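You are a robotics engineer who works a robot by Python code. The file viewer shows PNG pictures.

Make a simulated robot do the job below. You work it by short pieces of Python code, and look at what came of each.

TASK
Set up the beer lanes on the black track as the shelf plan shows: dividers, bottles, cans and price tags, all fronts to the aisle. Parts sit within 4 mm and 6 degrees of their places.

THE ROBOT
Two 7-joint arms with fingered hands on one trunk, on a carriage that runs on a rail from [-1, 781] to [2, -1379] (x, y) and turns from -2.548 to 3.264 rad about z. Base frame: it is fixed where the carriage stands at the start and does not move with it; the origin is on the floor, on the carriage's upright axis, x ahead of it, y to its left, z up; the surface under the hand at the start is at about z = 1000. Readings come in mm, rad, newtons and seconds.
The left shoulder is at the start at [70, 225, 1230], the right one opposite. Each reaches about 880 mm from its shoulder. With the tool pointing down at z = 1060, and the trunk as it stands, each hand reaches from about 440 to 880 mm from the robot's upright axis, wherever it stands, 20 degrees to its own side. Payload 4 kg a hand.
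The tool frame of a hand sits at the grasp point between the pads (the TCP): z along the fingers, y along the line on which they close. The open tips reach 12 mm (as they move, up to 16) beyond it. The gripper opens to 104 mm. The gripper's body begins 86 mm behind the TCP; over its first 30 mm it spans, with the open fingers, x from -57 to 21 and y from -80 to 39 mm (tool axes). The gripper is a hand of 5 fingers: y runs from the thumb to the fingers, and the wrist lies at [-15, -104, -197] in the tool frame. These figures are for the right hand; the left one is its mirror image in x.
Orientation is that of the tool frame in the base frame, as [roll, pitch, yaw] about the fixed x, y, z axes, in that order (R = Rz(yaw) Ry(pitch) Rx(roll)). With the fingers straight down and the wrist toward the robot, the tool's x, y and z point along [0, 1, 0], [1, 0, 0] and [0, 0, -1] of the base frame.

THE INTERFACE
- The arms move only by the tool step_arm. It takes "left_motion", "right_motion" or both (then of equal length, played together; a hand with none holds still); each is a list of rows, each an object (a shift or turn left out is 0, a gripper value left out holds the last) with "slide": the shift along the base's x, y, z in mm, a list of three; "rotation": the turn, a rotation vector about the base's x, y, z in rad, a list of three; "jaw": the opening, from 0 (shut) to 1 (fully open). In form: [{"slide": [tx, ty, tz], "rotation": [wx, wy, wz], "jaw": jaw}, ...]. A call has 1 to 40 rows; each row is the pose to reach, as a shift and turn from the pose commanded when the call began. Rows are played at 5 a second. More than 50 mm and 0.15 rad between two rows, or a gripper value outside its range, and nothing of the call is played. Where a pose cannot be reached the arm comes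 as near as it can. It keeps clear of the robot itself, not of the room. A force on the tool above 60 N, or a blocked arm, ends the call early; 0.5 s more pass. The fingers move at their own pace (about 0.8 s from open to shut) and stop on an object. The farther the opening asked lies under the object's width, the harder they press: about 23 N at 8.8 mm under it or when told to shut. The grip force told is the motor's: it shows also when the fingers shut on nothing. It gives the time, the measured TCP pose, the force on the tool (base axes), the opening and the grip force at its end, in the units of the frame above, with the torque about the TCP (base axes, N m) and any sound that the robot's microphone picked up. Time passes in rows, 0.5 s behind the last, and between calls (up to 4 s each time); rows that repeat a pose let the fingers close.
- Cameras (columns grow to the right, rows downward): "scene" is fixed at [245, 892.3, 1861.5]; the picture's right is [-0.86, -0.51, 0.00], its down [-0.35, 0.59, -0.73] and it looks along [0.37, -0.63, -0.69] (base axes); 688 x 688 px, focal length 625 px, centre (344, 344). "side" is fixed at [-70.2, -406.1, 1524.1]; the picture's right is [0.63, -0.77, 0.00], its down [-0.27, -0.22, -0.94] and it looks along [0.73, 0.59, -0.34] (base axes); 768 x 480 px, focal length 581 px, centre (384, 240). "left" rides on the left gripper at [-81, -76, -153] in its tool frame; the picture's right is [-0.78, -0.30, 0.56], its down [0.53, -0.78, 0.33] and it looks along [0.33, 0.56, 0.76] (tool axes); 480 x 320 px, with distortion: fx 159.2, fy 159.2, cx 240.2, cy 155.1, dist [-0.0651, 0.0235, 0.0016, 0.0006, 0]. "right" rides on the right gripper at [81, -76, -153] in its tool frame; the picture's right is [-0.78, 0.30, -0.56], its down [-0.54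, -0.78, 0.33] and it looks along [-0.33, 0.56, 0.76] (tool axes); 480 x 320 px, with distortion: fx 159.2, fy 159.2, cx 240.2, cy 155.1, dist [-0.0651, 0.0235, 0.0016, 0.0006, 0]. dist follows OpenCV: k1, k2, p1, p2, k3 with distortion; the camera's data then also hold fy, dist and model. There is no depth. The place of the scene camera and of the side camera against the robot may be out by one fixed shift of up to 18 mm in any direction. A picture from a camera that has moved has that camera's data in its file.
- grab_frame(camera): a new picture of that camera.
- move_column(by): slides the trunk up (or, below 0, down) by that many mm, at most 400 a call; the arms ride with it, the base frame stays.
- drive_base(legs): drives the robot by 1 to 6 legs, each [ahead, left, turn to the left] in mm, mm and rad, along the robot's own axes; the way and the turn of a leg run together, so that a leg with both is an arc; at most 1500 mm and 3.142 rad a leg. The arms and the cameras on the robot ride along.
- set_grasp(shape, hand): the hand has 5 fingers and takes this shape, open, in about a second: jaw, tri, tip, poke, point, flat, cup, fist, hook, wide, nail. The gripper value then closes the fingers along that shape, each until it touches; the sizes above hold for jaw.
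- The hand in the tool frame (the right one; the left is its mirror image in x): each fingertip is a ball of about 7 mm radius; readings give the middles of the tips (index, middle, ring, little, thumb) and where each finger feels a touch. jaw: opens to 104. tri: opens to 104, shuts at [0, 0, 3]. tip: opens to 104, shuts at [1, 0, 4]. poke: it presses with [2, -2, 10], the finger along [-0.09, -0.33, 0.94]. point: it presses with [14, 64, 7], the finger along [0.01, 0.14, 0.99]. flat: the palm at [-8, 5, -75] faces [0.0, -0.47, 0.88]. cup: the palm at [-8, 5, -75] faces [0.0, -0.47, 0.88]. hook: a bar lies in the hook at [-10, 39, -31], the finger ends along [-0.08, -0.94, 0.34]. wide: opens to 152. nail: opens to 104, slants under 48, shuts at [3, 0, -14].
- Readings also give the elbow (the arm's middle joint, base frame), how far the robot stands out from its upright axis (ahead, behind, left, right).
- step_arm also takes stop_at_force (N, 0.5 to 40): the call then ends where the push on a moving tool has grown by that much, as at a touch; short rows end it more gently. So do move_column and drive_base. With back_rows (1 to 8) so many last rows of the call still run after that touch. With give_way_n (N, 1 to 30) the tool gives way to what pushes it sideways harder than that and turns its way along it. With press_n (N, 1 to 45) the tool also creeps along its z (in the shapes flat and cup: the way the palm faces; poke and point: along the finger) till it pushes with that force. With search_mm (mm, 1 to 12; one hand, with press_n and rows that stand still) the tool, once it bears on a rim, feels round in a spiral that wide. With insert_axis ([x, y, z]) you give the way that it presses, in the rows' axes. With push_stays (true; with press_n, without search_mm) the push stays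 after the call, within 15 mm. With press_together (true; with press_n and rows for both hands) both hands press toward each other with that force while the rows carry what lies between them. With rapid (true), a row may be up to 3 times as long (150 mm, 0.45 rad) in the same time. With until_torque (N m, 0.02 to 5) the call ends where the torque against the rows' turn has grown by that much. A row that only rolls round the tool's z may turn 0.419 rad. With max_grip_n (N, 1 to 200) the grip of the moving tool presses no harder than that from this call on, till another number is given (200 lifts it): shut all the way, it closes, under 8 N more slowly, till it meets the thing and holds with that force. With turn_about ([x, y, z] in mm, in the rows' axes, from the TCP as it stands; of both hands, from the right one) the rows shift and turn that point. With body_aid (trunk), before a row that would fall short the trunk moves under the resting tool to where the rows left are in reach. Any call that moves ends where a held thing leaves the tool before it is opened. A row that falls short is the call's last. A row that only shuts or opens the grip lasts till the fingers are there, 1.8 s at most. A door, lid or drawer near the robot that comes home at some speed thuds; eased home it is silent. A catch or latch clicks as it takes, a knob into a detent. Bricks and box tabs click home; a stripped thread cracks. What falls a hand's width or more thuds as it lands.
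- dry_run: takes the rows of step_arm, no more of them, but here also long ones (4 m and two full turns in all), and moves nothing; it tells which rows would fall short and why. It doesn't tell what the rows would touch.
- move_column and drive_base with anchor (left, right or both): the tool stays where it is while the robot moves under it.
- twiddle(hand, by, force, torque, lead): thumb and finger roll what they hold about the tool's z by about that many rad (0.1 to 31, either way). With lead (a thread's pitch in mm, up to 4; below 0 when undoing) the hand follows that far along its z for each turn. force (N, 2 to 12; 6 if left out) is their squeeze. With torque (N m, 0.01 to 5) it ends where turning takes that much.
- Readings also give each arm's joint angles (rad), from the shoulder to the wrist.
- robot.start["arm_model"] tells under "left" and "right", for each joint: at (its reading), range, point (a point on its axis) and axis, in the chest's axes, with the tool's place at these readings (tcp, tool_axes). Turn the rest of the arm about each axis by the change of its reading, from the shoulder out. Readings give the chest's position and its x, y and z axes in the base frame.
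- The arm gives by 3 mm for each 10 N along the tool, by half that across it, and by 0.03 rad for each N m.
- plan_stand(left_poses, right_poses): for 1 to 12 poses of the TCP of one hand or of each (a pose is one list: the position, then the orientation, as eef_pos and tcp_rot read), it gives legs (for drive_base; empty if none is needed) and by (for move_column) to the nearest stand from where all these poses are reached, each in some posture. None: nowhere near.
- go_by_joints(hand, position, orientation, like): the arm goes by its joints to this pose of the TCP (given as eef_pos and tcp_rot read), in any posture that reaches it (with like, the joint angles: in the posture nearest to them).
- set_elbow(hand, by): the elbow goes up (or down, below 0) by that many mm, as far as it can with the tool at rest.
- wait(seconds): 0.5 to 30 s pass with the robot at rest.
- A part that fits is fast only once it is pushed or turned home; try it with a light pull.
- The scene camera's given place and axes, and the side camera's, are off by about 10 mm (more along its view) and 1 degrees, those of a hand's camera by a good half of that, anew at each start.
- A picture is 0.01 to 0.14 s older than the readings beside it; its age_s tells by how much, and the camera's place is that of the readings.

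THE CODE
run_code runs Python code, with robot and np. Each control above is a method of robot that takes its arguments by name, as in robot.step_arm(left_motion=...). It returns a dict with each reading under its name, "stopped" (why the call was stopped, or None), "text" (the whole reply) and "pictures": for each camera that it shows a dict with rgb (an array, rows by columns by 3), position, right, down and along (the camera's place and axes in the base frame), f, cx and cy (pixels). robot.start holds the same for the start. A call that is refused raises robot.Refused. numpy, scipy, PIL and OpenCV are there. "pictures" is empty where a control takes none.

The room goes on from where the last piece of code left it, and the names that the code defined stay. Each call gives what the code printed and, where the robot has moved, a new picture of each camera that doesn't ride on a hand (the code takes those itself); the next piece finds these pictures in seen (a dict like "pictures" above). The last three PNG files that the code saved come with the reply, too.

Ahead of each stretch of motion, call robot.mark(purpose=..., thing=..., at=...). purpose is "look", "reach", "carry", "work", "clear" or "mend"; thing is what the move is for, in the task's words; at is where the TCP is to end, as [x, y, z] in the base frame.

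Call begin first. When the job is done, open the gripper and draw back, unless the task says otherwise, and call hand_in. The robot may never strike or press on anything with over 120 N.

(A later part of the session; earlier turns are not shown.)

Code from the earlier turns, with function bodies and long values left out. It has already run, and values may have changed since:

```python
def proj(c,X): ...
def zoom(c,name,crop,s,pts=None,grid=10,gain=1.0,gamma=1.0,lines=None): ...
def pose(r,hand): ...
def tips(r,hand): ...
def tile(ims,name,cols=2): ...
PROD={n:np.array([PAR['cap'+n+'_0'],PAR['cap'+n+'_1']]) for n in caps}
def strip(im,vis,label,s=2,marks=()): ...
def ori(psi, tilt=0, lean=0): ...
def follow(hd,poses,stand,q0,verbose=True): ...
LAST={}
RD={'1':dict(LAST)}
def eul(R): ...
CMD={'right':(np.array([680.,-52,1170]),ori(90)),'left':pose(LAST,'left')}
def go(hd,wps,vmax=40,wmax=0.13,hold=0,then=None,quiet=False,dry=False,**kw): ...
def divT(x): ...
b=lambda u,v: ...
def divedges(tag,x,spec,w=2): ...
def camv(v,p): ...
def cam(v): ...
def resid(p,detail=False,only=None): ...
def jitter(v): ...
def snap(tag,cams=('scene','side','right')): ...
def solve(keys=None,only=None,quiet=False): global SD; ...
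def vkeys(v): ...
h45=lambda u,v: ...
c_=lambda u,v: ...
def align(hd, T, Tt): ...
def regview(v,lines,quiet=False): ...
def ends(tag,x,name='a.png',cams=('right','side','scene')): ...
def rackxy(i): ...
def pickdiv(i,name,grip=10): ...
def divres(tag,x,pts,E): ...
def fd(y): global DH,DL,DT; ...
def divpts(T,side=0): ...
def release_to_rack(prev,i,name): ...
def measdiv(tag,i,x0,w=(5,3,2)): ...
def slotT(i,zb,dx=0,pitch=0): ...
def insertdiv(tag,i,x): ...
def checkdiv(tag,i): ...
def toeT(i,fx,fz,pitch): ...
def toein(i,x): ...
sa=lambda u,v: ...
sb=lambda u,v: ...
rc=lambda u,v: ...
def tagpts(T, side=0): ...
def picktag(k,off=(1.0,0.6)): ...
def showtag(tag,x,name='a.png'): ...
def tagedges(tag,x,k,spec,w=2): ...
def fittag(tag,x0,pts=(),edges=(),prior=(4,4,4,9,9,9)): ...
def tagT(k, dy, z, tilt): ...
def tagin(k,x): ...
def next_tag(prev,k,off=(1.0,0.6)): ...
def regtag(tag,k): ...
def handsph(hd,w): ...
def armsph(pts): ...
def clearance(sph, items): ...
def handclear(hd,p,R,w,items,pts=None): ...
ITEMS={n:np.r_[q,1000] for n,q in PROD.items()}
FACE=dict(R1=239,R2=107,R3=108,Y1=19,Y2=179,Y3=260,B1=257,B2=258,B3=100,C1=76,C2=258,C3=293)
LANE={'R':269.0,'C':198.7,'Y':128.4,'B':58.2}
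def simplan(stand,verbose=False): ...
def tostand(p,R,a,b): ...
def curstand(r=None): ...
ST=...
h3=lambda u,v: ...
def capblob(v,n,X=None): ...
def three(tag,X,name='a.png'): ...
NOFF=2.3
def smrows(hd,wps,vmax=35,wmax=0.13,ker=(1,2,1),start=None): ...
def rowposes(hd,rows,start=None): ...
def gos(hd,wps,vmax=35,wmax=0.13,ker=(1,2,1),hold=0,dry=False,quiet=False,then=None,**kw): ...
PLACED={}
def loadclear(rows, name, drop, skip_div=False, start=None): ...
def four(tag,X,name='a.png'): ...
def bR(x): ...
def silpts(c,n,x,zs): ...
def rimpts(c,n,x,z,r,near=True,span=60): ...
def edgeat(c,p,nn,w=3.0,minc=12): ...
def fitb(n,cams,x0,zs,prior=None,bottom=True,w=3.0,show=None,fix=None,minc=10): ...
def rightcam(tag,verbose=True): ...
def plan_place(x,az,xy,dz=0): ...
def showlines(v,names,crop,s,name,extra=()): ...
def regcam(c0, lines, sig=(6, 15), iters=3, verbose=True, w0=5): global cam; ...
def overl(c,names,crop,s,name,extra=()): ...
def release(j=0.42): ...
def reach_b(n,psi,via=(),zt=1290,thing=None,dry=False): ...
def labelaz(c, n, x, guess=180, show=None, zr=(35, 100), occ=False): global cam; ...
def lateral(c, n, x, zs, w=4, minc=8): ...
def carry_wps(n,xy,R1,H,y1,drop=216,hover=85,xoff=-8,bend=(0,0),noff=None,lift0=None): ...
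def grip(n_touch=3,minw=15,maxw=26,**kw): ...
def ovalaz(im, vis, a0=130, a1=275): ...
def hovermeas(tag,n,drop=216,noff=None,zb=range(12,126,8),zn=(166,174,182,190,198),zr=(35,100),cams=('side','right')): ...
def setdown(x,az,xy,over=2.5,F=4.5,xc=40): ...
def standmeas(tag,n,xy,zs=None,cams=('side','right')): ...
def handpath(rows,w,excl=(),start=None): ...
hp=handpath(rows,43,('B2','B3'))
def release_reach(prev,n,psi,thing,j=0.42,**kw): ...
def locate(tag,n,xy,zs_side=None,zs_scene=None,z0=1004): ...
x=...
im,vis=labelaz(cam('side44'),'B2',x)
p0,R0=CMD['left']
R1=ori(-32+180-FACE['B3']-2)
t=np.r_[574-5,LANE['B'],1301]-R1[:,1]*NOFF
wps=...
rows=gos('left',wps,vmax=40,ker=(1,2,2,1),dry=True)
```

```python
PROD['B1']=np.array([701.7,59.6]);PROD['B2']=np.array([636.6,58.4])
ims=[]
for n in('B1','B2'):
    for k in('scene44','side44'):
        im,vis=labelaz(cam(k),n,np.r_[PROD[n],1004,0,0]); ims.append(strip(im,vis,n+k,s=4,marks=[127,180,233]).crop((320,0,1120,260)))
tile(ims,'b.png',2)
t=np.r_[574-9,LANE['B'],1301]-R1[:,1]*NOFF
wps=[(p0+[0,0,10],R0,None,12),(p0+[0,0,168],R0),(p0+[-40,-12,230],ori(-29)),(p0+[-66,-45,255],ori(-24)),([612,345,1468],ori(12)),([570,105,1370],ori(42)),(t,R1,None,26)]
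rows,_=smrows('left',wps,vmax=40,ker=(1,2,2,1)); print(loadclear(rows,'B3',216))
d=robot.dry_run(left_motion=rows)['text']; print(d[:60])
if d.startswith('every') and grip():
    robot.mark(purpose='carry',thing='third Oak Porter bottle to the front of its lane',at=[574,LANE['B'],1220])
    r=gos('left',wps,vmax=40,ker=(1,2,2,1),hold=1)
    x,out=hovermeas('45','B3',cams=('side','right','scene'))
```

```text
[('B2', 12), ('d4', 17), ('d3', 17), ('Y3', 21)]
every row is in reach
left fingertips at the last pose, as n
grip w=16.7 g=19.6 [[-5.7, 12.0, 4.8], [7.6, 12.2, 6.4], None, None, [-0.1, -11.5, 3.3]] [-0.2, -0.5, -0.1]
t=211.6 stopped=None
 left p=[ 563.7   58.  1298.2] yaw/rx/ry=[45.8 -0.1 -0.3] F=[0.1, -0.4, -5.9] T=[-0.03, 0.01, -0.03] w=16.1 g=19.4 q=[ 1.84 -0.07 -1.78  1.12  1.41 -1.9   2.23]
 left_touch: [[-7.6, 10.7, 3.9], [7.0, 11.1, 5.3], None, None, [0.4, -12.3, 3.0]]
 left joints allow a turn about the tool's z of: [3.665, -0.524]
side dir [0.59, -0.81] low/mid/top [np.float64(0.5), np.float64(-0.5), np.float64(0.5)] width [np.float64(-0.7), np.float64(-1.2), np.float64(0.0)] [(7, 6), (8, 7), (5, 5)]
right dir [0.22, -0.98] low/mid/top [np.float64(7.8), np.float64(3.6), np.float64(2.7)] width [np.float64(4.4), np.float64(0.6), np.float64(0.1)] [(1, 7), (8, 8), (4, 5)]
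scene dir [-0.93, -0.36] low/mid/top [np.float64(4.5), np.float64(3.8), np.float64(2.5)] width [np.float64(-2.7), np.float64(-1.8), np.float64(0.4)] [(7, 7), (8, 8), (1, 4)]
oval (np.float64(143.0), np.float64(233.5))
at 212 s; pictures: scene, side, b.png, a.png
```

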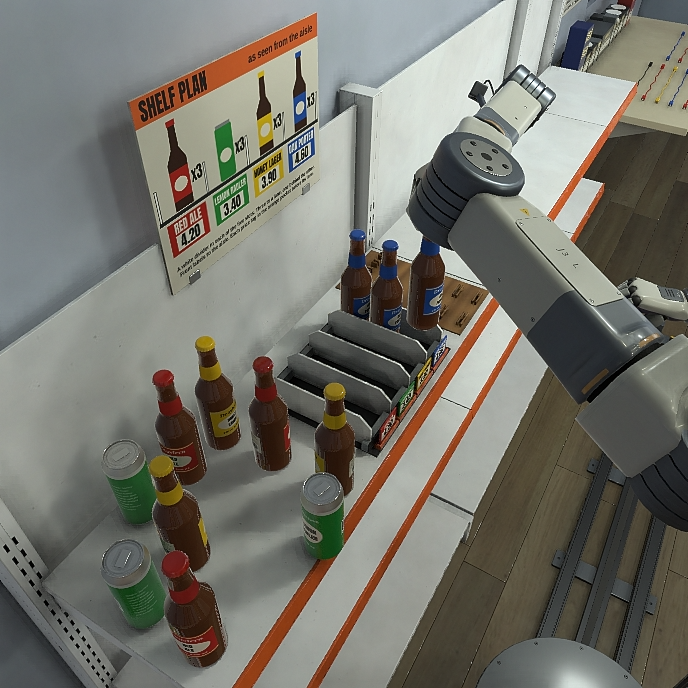

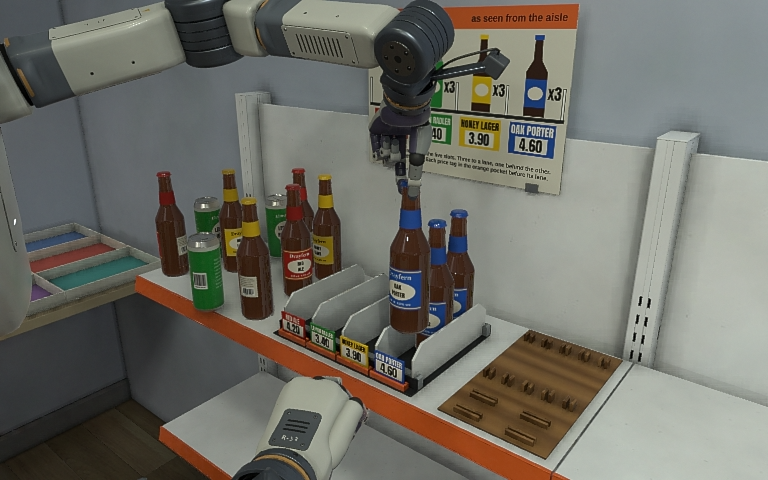

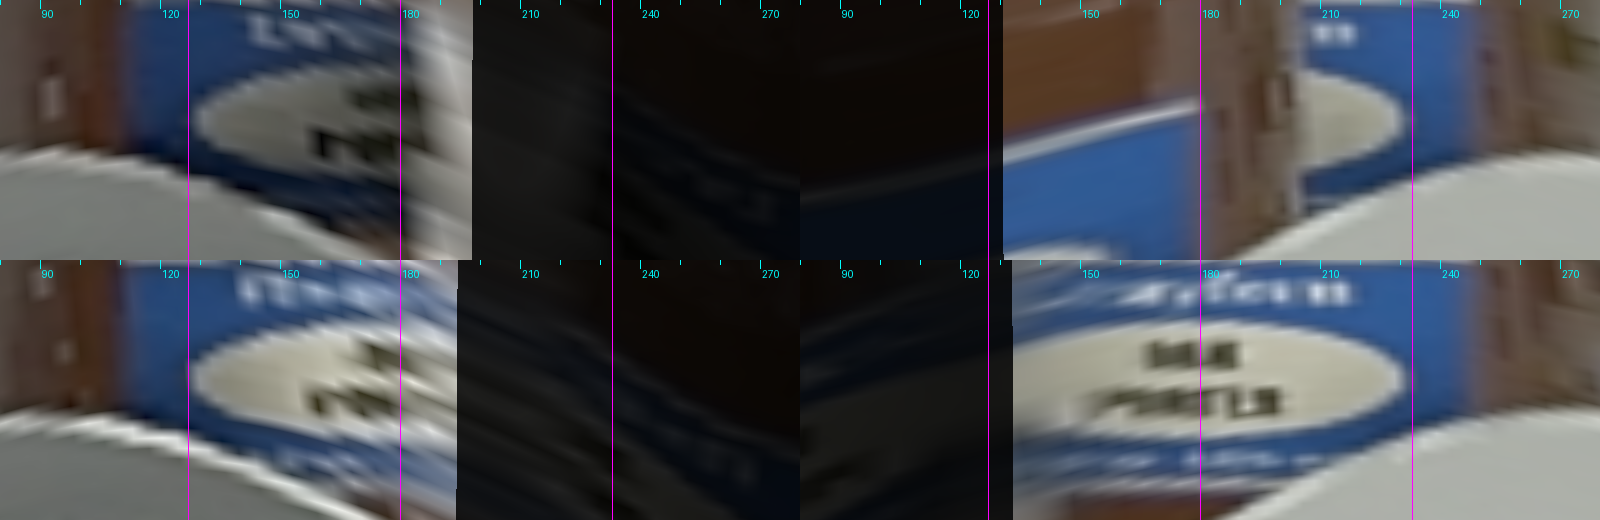

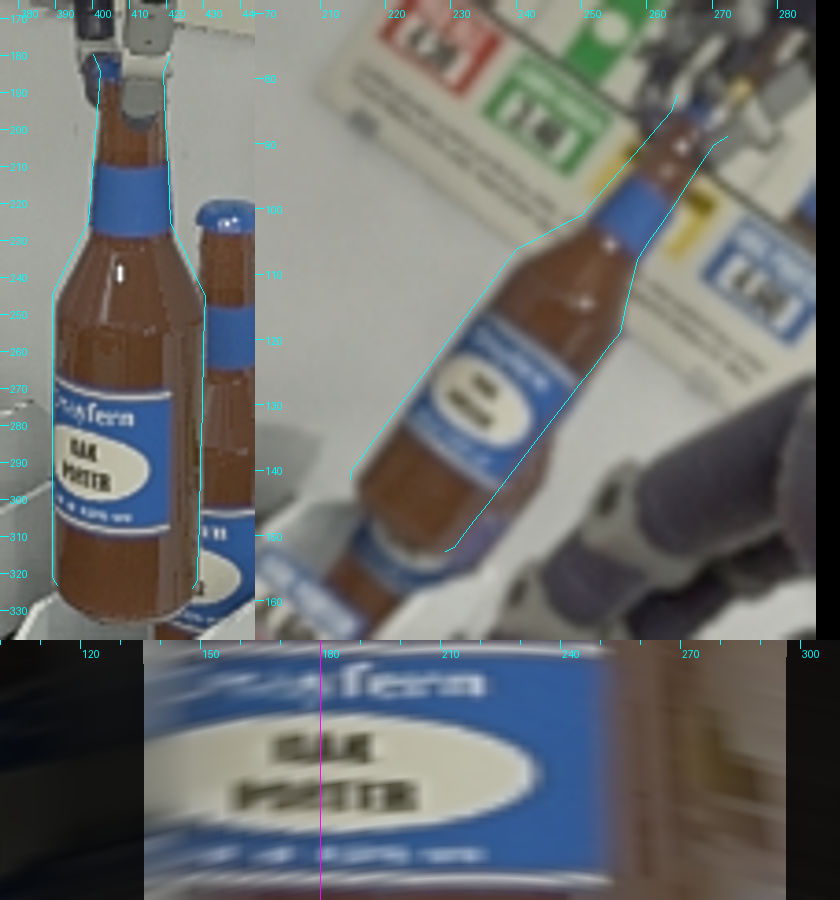

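```python
r,pp=setdown([560.9,54.6,1084.3,0.7,0.48],181.7,[573.6,58.3],xc=48)
C=standmeas('46','B3',[573.6,58.3],cams=('side','right','scene'))
tile([zoom(C['side'],None,(370,190,500,380),5,gamma=.7),zoom(C['scene'],None,(330,200,460,390),5,gamma=.7)],'a.png')
```

```text
plan [ 573.5   58.4 1220.7] read [ 574.7   58.8 1220.5] [0.9, -0.6, -4.1] w 15.0 stopped in row 13 
side dir [0.59, -0.81] off [0.9, 0.3] width [-1.1, 0.1] [(7, 7), (4, 5)]
code95:9: RuntimeWarning: All-NaN slice encountered
  return (np.nanmedian(a)-np.nanmedian(b))/2,d,(np.nanmedian(a)+np.nanmedian(b))/2,int(np.isfinite(a).sum()),int(np.isfinite(b).sum())
right dir [0.22, -0.98] off [nan, -1.3] width [nan, -2.4] [(0, 7), (1, 5)]
scene dir [-0.93, -0.37] off [-0.2, 2.1] width [-1.8, 5.2] [(7, 7), (1, 2)]
at 216 s; pictures: scene, side, a.png
```

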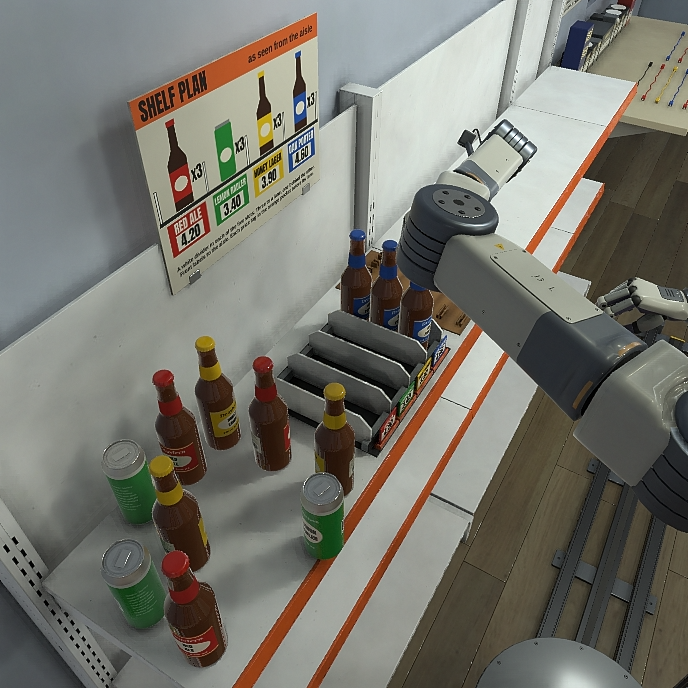

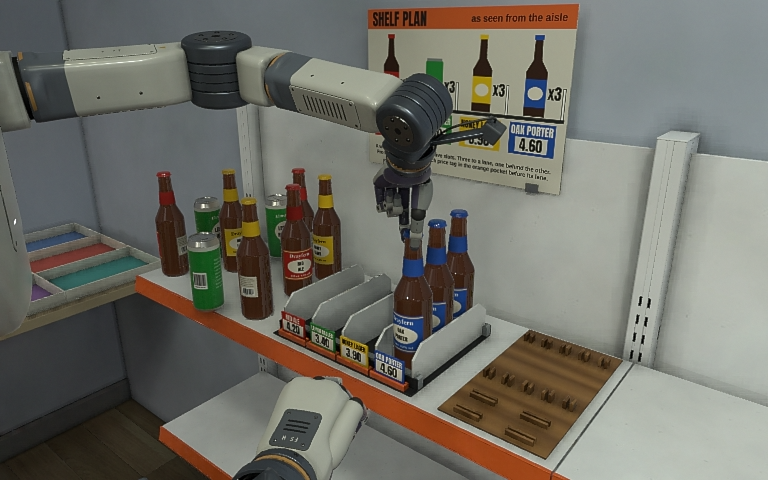

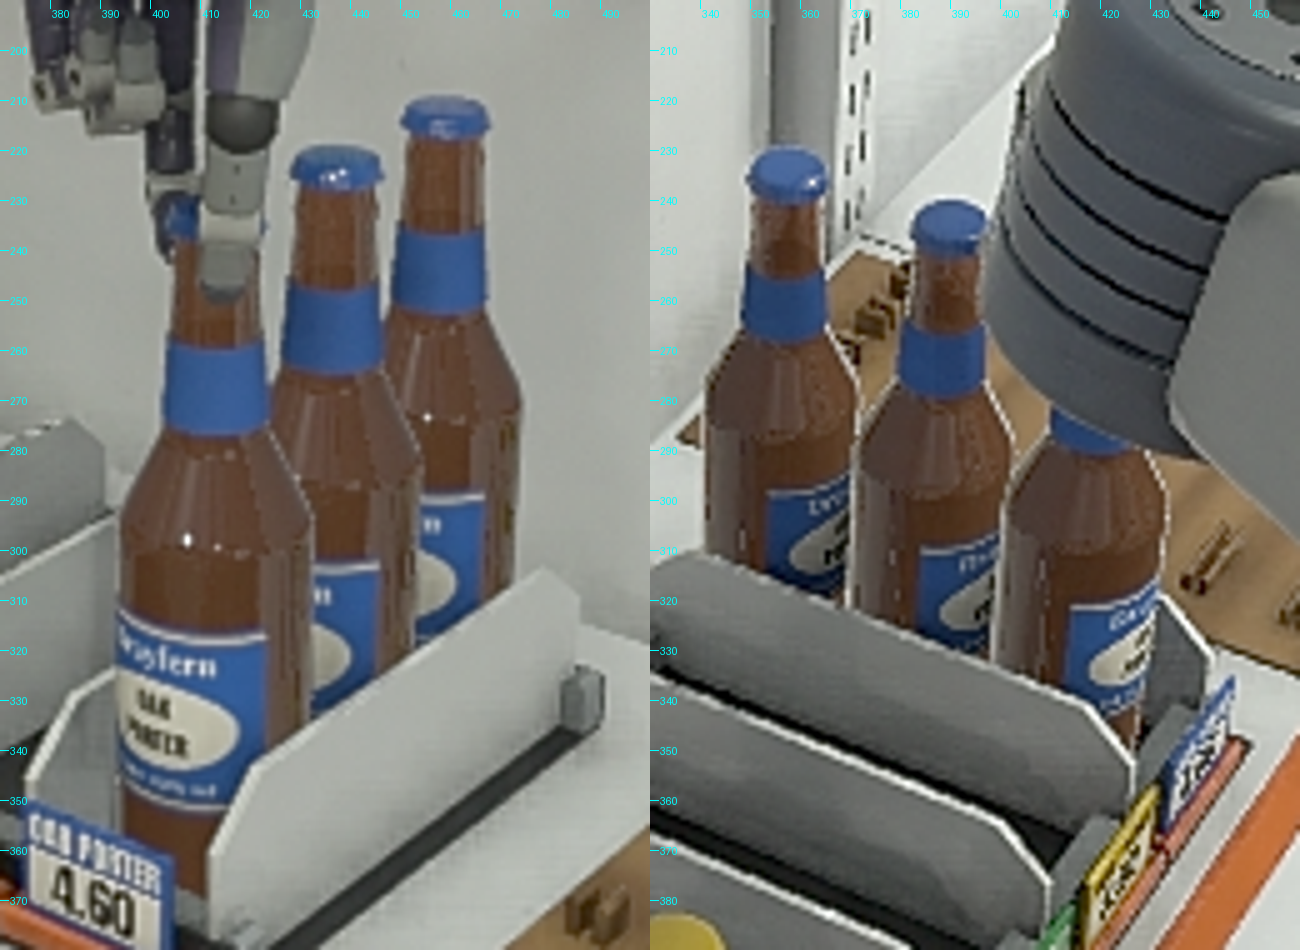

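```python
PROD['B3']=np.array([574.0,57.9]); PLACED['B3']=1
def greenlat(c,n,xy,zs,z0=1000,w=4):
    # as lateral(), on the greenness of the picture
    a=np.asarray(c['rgb'],float); g=(a[...,1]-np.maximum(a[...,0],a[...,2]))/(a.sum(-1)+30); c2=dict(c); c2['rgb']=np.repeat((200-np.clip(g,0,.12)*1200)[...,None],3,-1)
    return lateral(c2,n,np.r_[xy,z0,0,0],zs,w=w)
for n,zs1,zs2 in(('C1',range(14,128,6),range(14,128,6)),('C2',range(70,128,5),range(30,128,6)),('C3',range(96,130,4),range(30,128,6))):
    for f,nm in((lambda c,z:lateral(c,n,np.r_[PROD[n],1000,0,0],z,w=3),'lum'),(lambda c,z:greenlat(c,n,PROD[n],z),'green')):
        a=f(cam('side46'),list(zs1)); b=f(cam('scene46'),list(zs2))
        print(n,nm,np.round([a[0],b[0]],1),'w',np.round([a[2],b[2]],1),(PROD[n]+np.linalg.solve(np.array([a[1],b[1]]),[a[0],b[0]])).round(1))
ims=[]
for n in('C1','C2','C3'):
    for k in('scene46','side46'):
        c=cam(k); a=np.radians(np.arange(0,361,10)); q=PROD[n]
        L=[proj(c,np.c_[q[0]+rr*np.cos(a),q[1]+rr*np.sin(a),z+0*a]) for rr,z in((26,1145),(29,1005))]
        U=proj(c,silpts(c,n,np.r_[q,1000,0,0],[5,134])[0]); L+=[U[::2],U[1::2]]; u=proj(c,np.r_[q,1075])[0].astype(int)
        ims.append(zoom(c,None,(u[0]-40,u[1]-55,u[0]+40,u[1]+55),4.5,lines=L,gamma=.7))
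tile([ims[i] for i in(0,2,4,1,3,5)],'a.png',3)
COFF=0.5
def reach_c(n,psi,zt=1290,via=(),j=0.72,dry=False,thing=None,z=1128,rise=40):
    p0,R0=CMD['left']; R=ori(psi); p=np.r_[PROD[n],z]-R[:,1]*COFF
    d=p[:2]-p0[:2]; d/=np.linalg.norm(d)
    wps=[(p0+[0,0,rise],R0,None,22),(np.r_[p0[:2]+d*25,zt],R0,j)]+list(via)+[(np.r_[p[:2]-d*15,zt-10],R),(p+[0,0,100],R,None,32),(p+[0,0,35],R,None,24),(p,R,None,12)]
    if not dry: robot.mark(purpose='reach',thing=thing,at=p.tolist())
    return gos('left',wps,vmax=45,wmax=.145,ker=(1,2,1),hold=1,dry=dry)
rows=reach_c('C1',-105,dry=True); print(handpath(rows,75,('B3','C1')))
```

```text
C1 lum [-1.4  1.3] w [-0.4 -0.9] [503.2 494.4]
C1 green [-1.2  1.3] w [-0.3 -1. ] [503.3 494.2]
C2 lum [ 1.6 -1.4] w [-1.2 -1.7] [772.5 591.3]
C2 green [-3.3 -1.4] w [-5.8 -1.6] [768.2 593.7]
C3 lum [-1.8  0.3] w [-2.2 -1.3] [656.3 701.7]
C3 green [-1.8  0.6] w [-2.2 -1.3] [656.1 701.5]
31 every row is in reach
left fingertips at the last pose, as now bent (base frame): [[493.0, 484.0, 1124.0], [512.0, 479.0, 1124.0], [531.0, 493.0, 1193.0], [543.0, 491.0, 1198.0], [510.0, 512.0, 1125.0]]
(11.7, 'B2', 'row', 0, 'last', 28.1, 'Y1')
at 216 s; pictures: scene, side, a.png
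```

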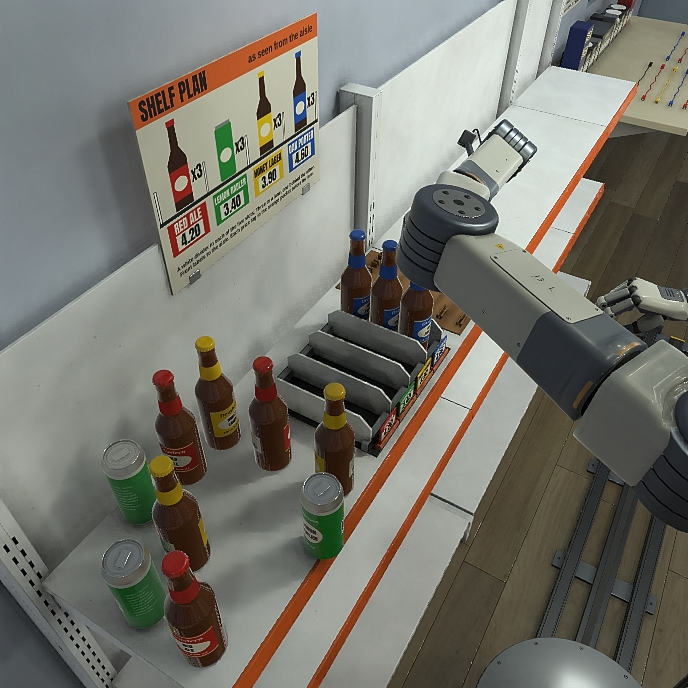

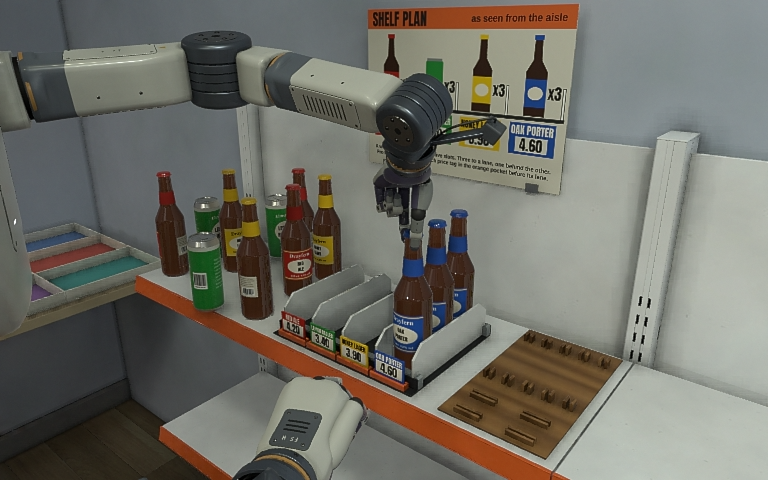

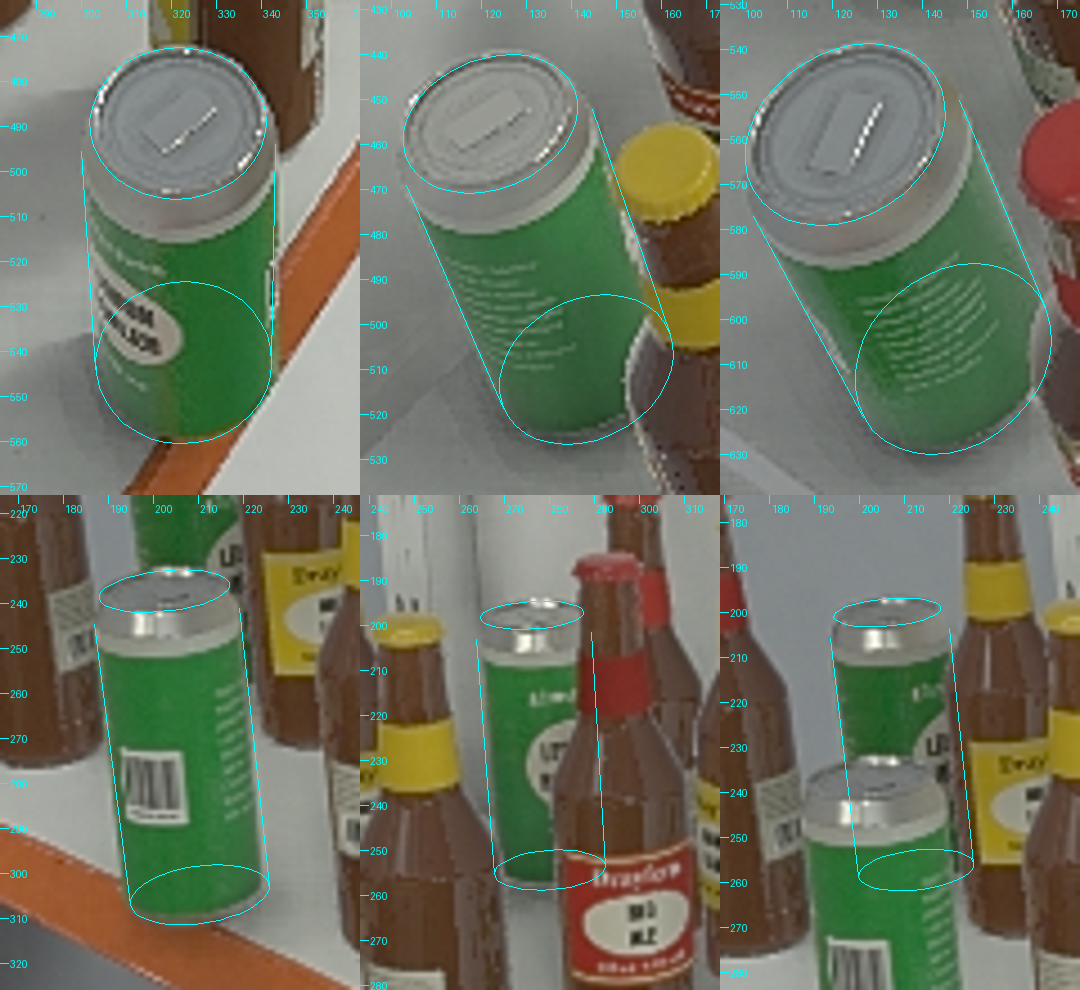

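```python
PROD['C1']=np.array([504.6,494.3])
robot.mark(purpose='clear',thing='third Oak Porter bottle',at=(CMD['left'][0]+[0,0,45]).tolist())
r=release(); print('open',r['left_width'],r['left_contact_force']); assert r['left_width']>38 and r['stopped'] is None
r=reach_c('C1',-105,thing='first Lemon Radler can')
snap('47',('scene','side','left','right'))
three('47',np.r_[PROD['C1'],1128]); print(tips(r,'left'))
x=locate('47','B3',PROD['B3'])
```

```text
open 43.5 [0.2, -0.3, 0.8]
t=224.2 stopped=None
 left p=[ 505.3  495.6 1127.8] yaw/rx/ry=[-104.9   -0.     0.3] F=[-0.6, 0.1, -0.1] T=[0.01, 0.02, 0.03] w=74.4 g=0.2 q=[ 1.46  1.51 -1.77  1.81  2.17 -1.09 -1.44]
 left joints allow a turn about the tool's z of: [2.269, -3.491]
[[ 485.9  455.4 1124. ]
 [ 503.3  451.5 1123.1]
 [ 531.1  495.9 1183.2]
 [ 542.   494.8 1190.2]
 [ 517.3  538.4 1125. ]]
B3 [575.3  56.8] width 0.1 -0.5 (7, 9) (7, 9)
at 224 s; pictures: scene, side, a.png
```

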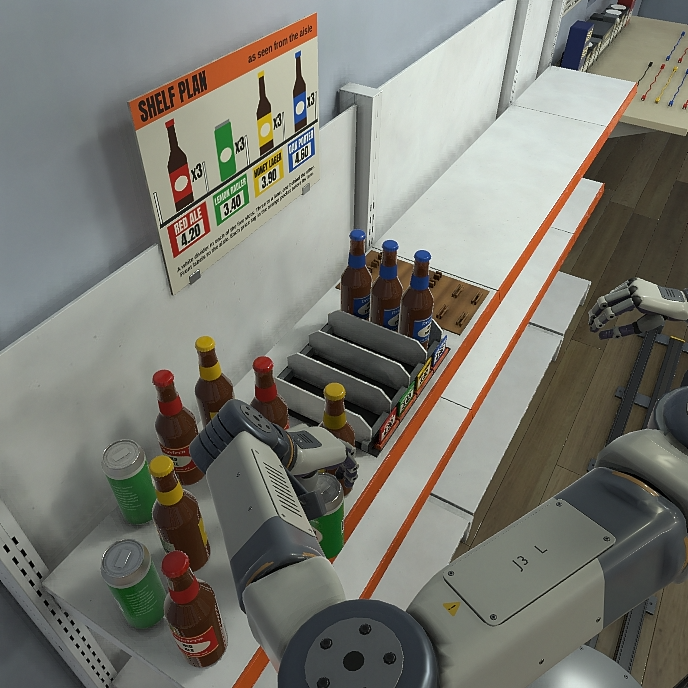

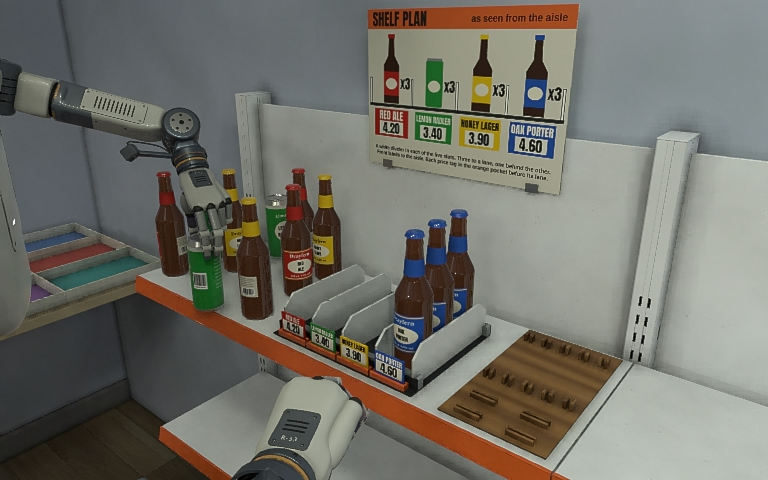

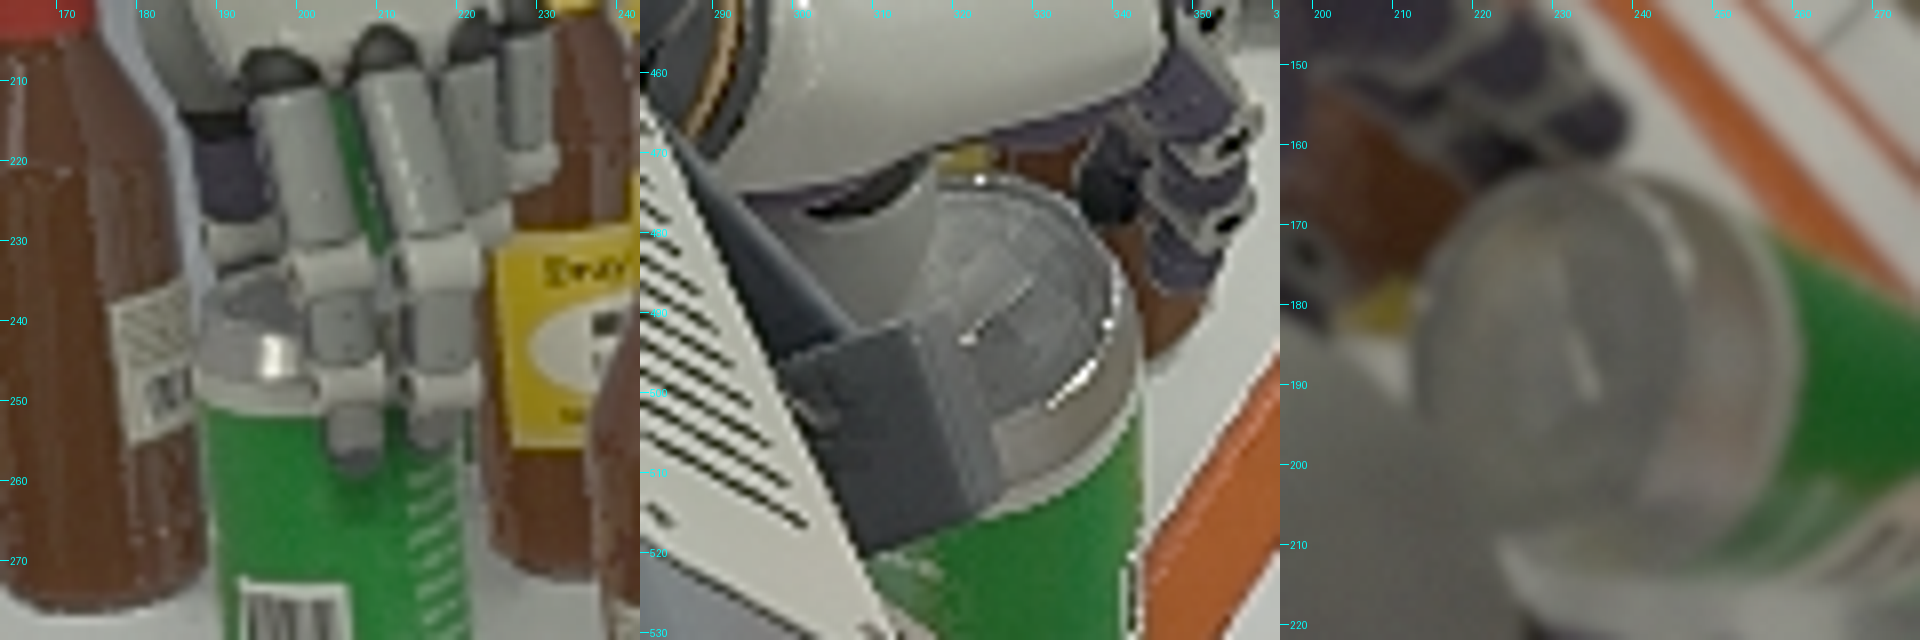

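```python
PROD['B3']=np.array([575.3,56.8])
c=cam('left47'); p,R=pose(RD['47'],'left')
sh=np.array([235.2,186.5])-proj(c,p+R@[0,2.3,-8])[0]; print(sh)
a=np.radians(np.arange(0,361,10))
ring=lambda r_,z:proj(c,p+np.c_[r_*np.cos(a),.5+r_*np.sin(a),z+0*a]@R.T)+sh
zoom(c,'a.png',(195,145,295,235),10,lines=[ring(26,-17),ring(29,-6),ring(29,4)],gamma=.7)
R1=ori(-105+180-FACE['C1'])
wps=carry_wps('C1',[574,LANE['C']],R1,100,330,drop=128,hover=85,xoff=0,noff=COFF,bend=(-50,0))
p0,R0=CMD['left']; t=wps[-1][0]
wps=[(p0+[0,0,10],R0,None,12),(p0+[-6,0,60],R0),(p0+[-36,-35,105],ori(-97)),([452,385,1236],ori(-70)),([490,280,1236],ori(-36)),([555,212,1225],ori(-8)),(t,R1,None,22)]
rows=gos('left',wps,vmax=36,ker=(1,2,2,1),dry=True); print(loadclear(rows,'C1',128),handpath(rows,58,('C1',)))
o=follow('left',[(w[0],w[1]) for w in wps],ST,LAST['left_joint angles'])
```

```text
[2.9 0.9]
21 every row is in reach
left fingertips at the last pose, as now bent (base frame): [[618.0, 190.0, 1209.0], [618.0, 208.0, 1209.0], [567.0, 225.0, 1269.0], [567.0, 236.0, 1275.0], [529.0, 200.0, 1210.0]]
[('d2', 17), ('d1', 17), ('Y1', 26), ('d0', 39)] (32.3, 'Y1', 'row', 0, 'last', 109.4, 'B2')
[ 504.7  494.8 1138. ] err 0 0.00 [ 1.41  1.52 -1.7   1.82  2.16 -1.11 -1.42] elbow [ 291.  764. 1425.] wrist [ 546.  592. 1335.]
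[ 498.7  494.8 1188. ] err 0 0.00 [ 1.4   1.57 -1.55  1.88  2.16 -1.22 -1.33] elbow [ 278.  770. 1430.] wrist [ 540.  592. 1385.]
[ 468.7  459.8 1233. ] err 0 0.00 [ 1.42  1.63 -1.43  2.08  2.11 -1.17 -1.01] elbow [ 259.  778. 1435.] wrist [ 496.  562. 1430.]
[ 452.  385. 1236.] err 0 0.00 [ 1.36  1.57 -1.36  2.36  1.64 -0.93 -0.11] elbow [ 278.  770. 1433.] wrist [ 430.  488. 1433.]
[ 490.  280. 1236.] err 0 0.00 [ 1.37  1.09 -1.35  2.35  1.   -1.31  1.02] elbow [ 405.  673. 1402.] wrist [ 414.  353. 1433.]
[ 555.  212. 1225.] err 0 0.00 [ 1.44  0.71 -1.45  2.04  0.85 -1.61  1.49] elbow [ 465.  561. 1400.] wrist [ 454.  241. 1422.]
[ 573.5  198.7 1213. ] err 0 0.00 [ 1.45  0.64 -1.5   1.94  0.84 -1.63  1.59] elbow [ 473.  536. 1401.] wrist [ 469.  216. 1410.]
at 224 s; pictures: scene, side, a.png
```

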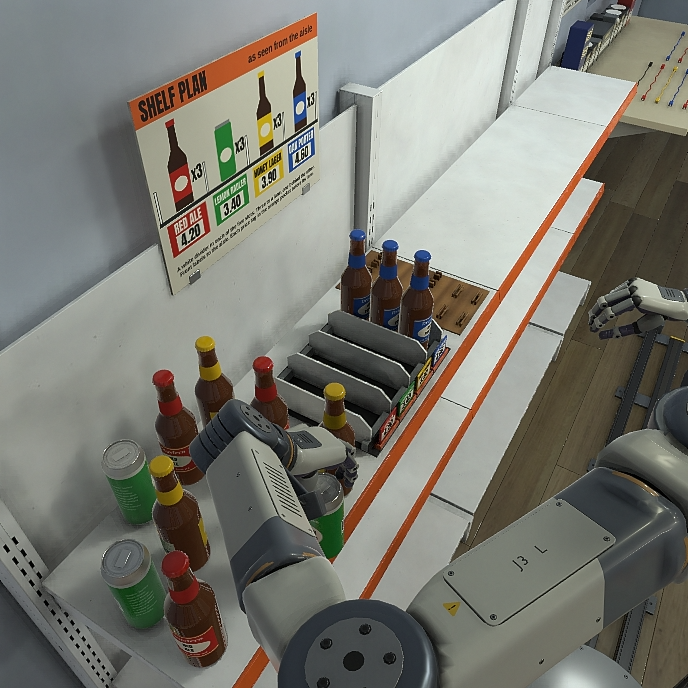

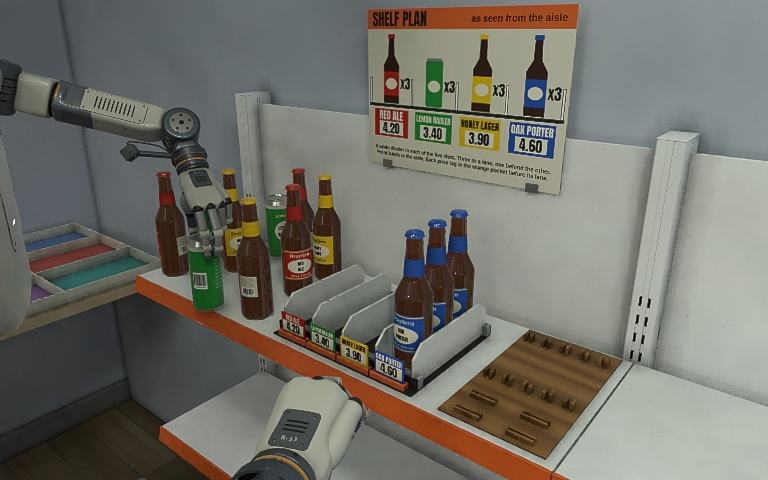

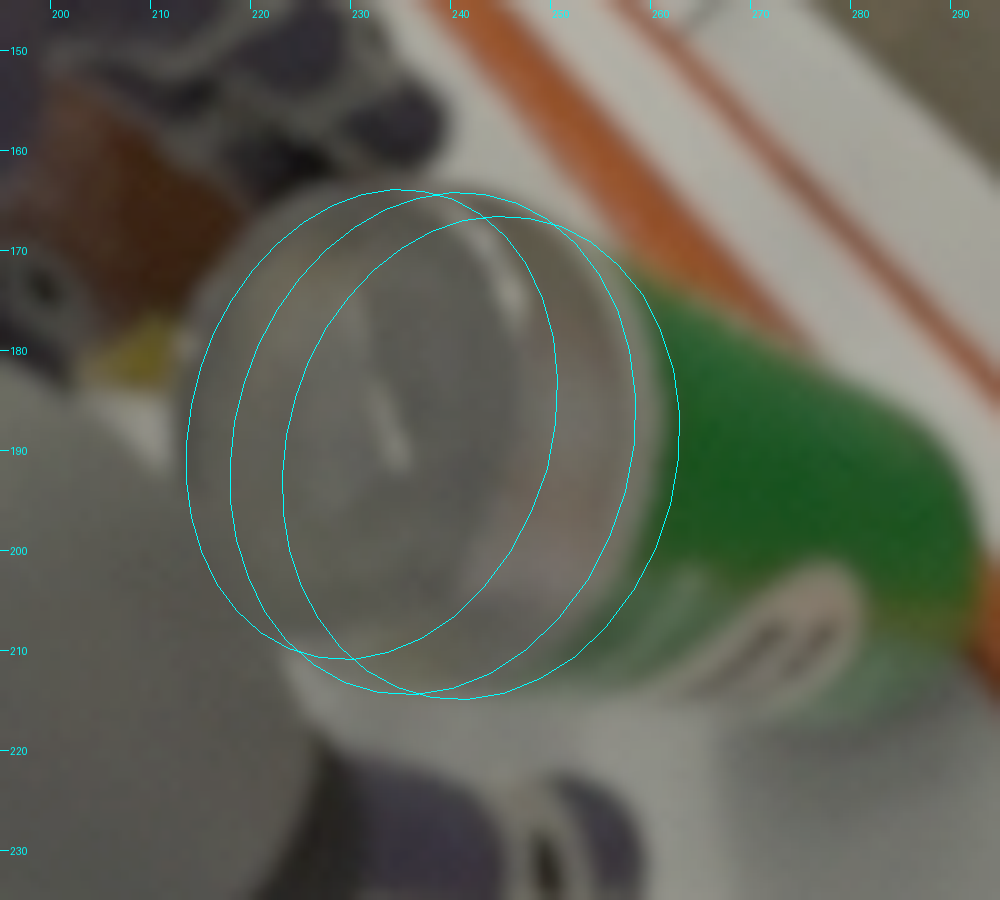

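```python
if grip(minw=46,maxw=62):
    robot.mark(purpose='carry',thing='first Lemon Radler can to the front of its lane',at=[574,LANE['C'],1132])
    r=go('left',[(p0+[0,0,12],R0)],vmax=8,quiet=True); print(r['left_contact_force'],r['left_width'],r['left_touch'])
    if r['stopped'] is None and r['left_contact_force'][2]<-2 and r['left_width']>46:
        r=gos('left',wps[1:],vmax=36,ker=(1,2,2,1),hold=1)
        x,out=hovermeas('48','C1',drop=128,noff=COFF,zb=range(10,112,6),zn=(),zr=(20,115),cams=('side','right','scene'))
```

```text
grip w=47.7 g=20.1 [[-9.1, 27.6, 4.5], [7.5, 27.4, 4.7], None, None, [0.1, -28.6, 2.8]] [0.0, -0.1, -0.5]
[-0.6, -0.5, -2.9] 47.0 [[-9.2, 28.3, 4.1], [8.0, 28.2, 4.0], None, None, [0.1, -28.6, 3.1]]
t=231.3 stopped=None
 left p=[ 573.8  200.4 1213.1] yaw/rx/ry=[-1.  -0.4 -0.4] F=[0.7, 0.1, -3.8] T=[0.03, 0.02, -0.05] w=46.9 g=20.2 q=[ 1.55  0.63 -1.61  1.93  0.88 -1.57  1.65]
 left_touch: [[-9.2, 28.0, 4.1], [7.9, 28.1, 4.0], None, None, [-0.9, -28.9, 3.0]]
 left joints allow a turn about the tool's z of: [4.014, -1.745]
side dir [0.68, -0.73] low/mid/top [np.float64(3.9), np.float64(1.7)] width [np.float64(-0.9), np.float64(-1.4)] [(8, 7), (9, 6)]
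right dir [0.45, -0.89] low/mid/top [np.float64(2.4), np.float64(0.7)] width [np.float64(-0.7), np.float64(-0.4)] [(8, 8), (9, 9)]
scene dir [-0.9, -0.43] low/mid/top [np.float64(-0.2), np.float64(0.6)] width [np.float64(-0.4), np.float64(-3.9)] [(2, 7), (7, 4)]
oval (np.float64(130.0), np.float64(223.5))
at 231 s; pictures: scene, side, a.png
```

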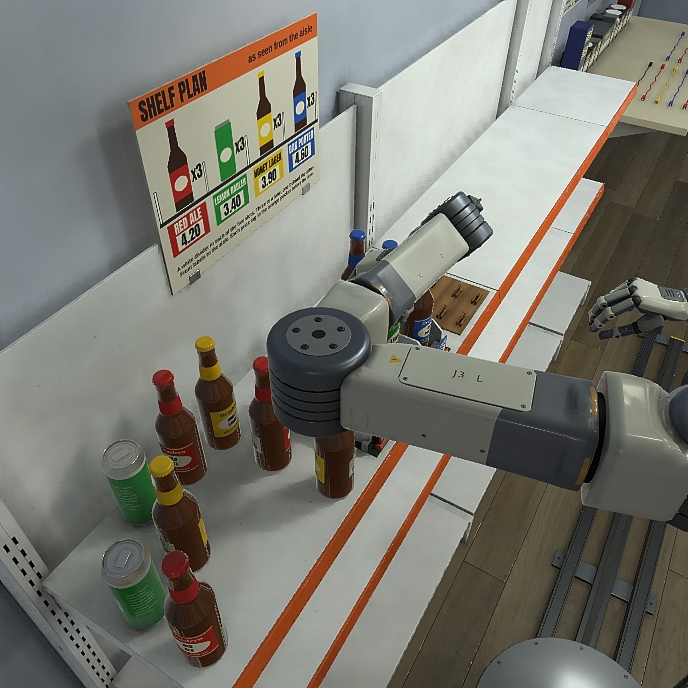

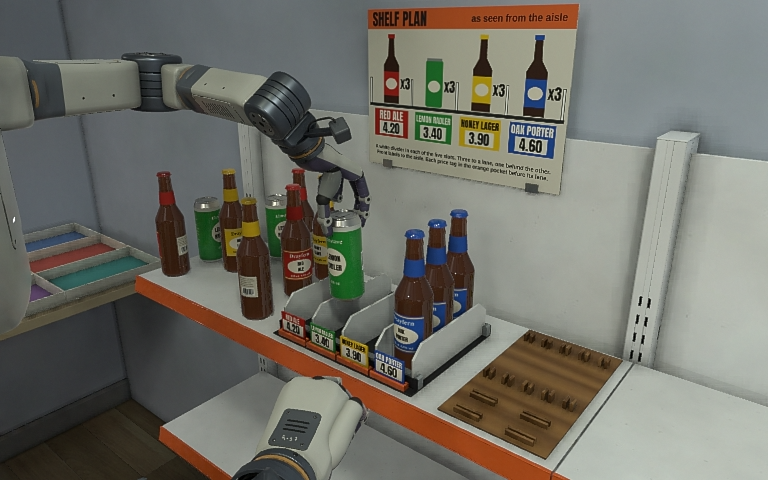

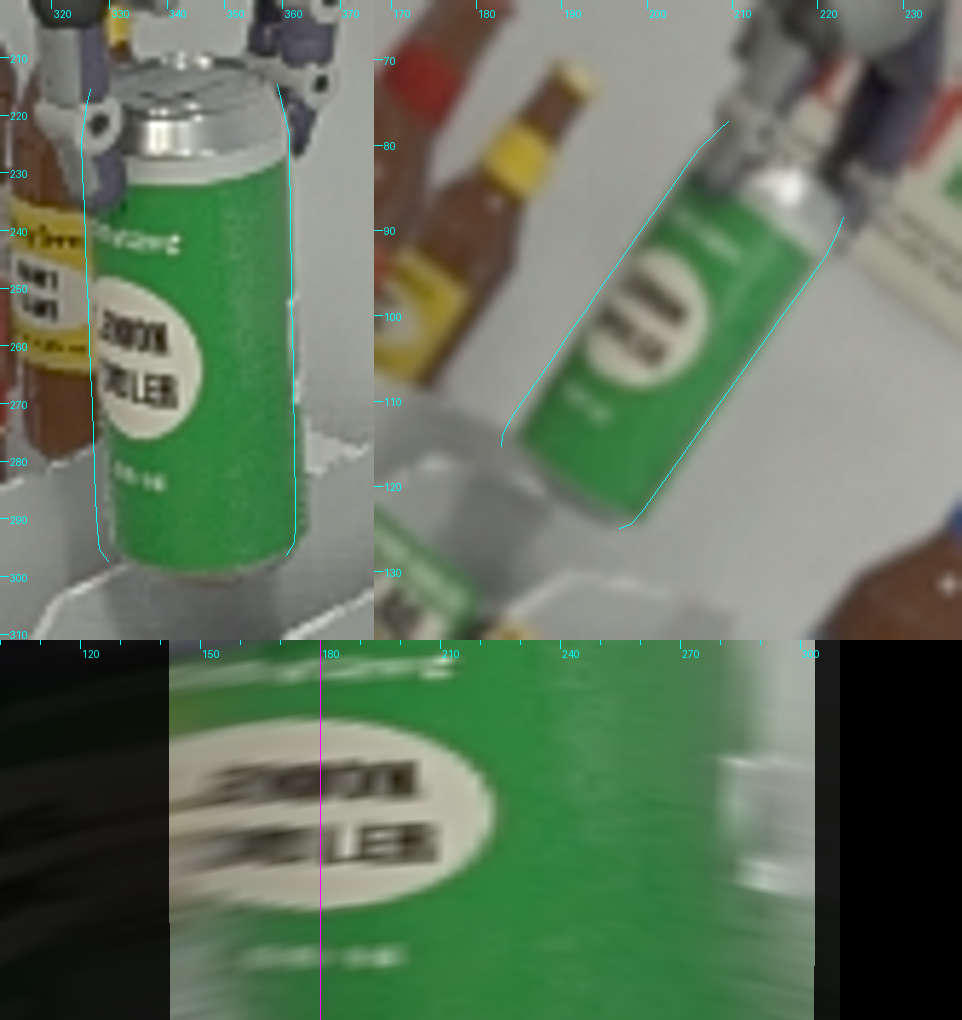

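```python
def greenimg(c):
    a=np.asarray(c['rgb'],float); g=(a[...,1]-np.maximum(a[...,0],a[...,2])*.5-a[...,0]*.5)/(a.sum(-1)+30); c2=dict(c); c2['rgb']=np.repeat((220-np.clip(g,0,.25)*800)[...,None],3,-1); return c2
def canfit(tag,x,cams,bands=((8,12,16,20,24,28,32),(36,42,48,54,60,66),(72,78,84,90,96),(100,104,108,112,116,120))):
    out={}
    for nm,c in cams.items():
        for kind,cc in(('lum',c),('grn',greenimg(c))):
            o=[lateral(cc,'C1',x,list(b),w=4) for b in bands]
            print(nm,kind,o[0][1].round(2).tolist(),[round(float(q[0]),1) for q in o],'w',[round(float(q[2]),1) for q in o])
import warnings; warnings.filterwarnings('ignore')
cr=rightcam('48'); canfit('48',x,{'side':cam('side48'),'right':cr})
def leftcan(tag,name=None,lean=(0,0)):
    c=cam('left'+tag); p,R=pose(RD[tag],'left'); sh=np.array([235.2,186.5])-proj(c,p+R@[0,2.3,-8])[0]
    a=np.radians(np.arange(0,361,10)); ring=lambda r_,z:proj(c,p+np.c_[r_*np.cos(a),.5+r_*np.sin(a),z+0*a]@R.T)+sh
    return zoom(c,name,(200,150,310,230),8,lines=[ring(26,-17),ring(29,123)],gamma=.7)
tile([leftcan('47'),leftcan('48')],'a.png')
```

```text
right 17 [-1.3, 1.4, 3.3, -5.0, 3.5, 2.9] rms 0.14
side lum [0.68, -0.73] [4.3, 2.9, 1.7, 1.7] w [-0.6, -1.9, -1.1, -1.6]
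side grn [0.68, -0.73] [3.7, 1.4, 1.0, 1.7] w [-1.9, -2.0, -1.6, -2.7]
right lum [0.45, -0.89] [2.8, 1.7, 0.6, 0.1] w [-0.8, -0.7, -0.5, -0.8]
right grn [0.45, -0.89] [3.0, 2.1, 0.3, 0.2] w [-2.8, -2.8, -1.8, -2.7]
at 231 s; pictures: a.png
```

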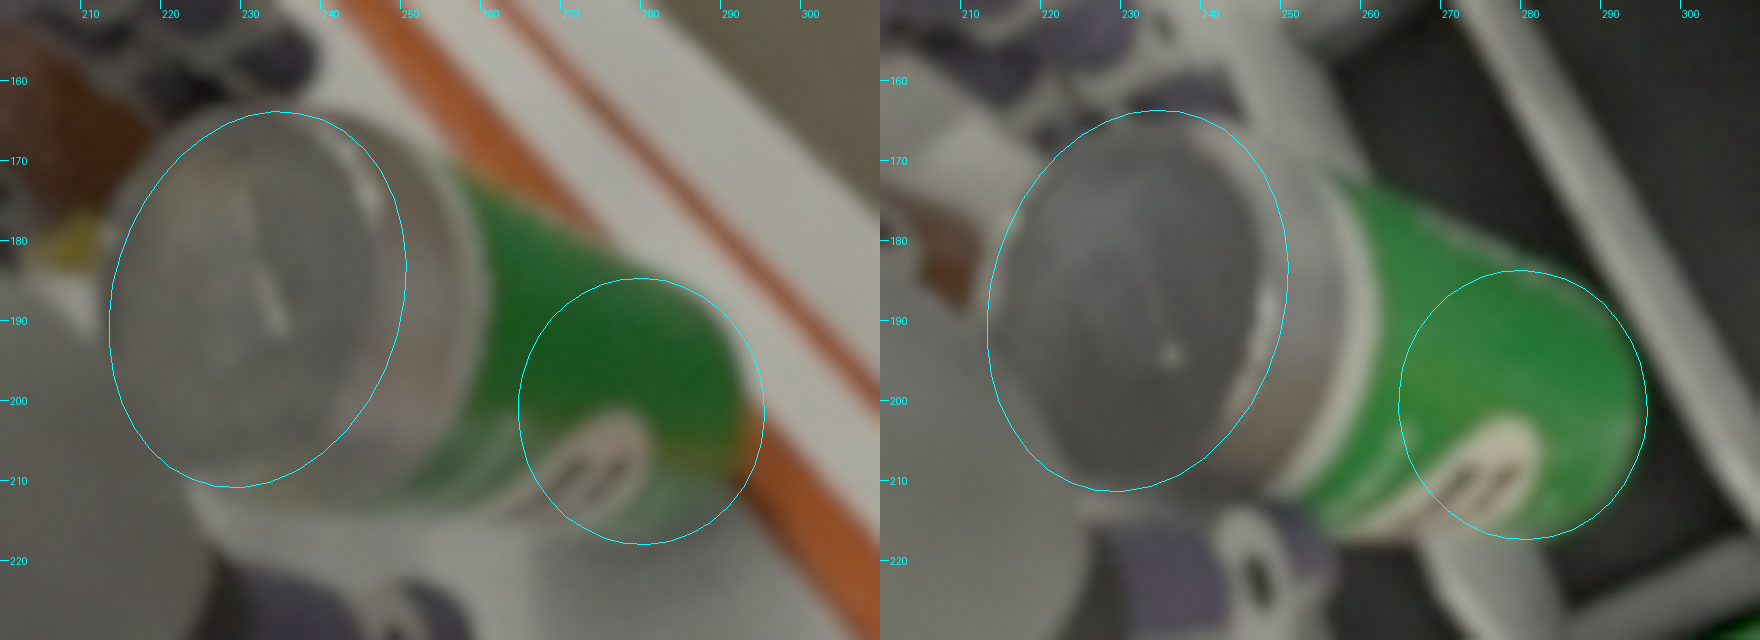

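```python
r,pp=setdown([574.8,194.3,1084.5,-0.3,1.75],178.5,[574.3,199.2],F=3.2,over=2.5)
snap('49',('scene','side','left','right'))
cr=rightcam('49',False); x=np.r_[574.3,198.7,1004,0,0]
canfit('49',x,{'side':cam('side49'),'right':cr},bands=((66,72,78,84,90),(96,100,104,108,112,116)))
tile([zoom(cam('side49'),None,(295,230,405,360),6,gamma=.7),leftcan('49')],'a.png')
```

```text
plan [ 573.7  199.7 1132.6] read [ 574.9  200.4 1131.9] [0.4, -0.1, -1.2] w 46.9 stopped in row 13 
side lum [0.68, -0.73] [0.8, -0.3] w [-2.0, -0.7]
side grn [0.68, -0.73] [0.0, -0.3] w [-2.7, -2.0]
right lum [0.46, -0.89] [-2.1, -1.4] w [-0.4, -0.9]
right grn [0.46, -0.89] [-2.7, -1.2] w [-1.2, -2.6]
at 236 s; pictures: scene, side, a.png
```

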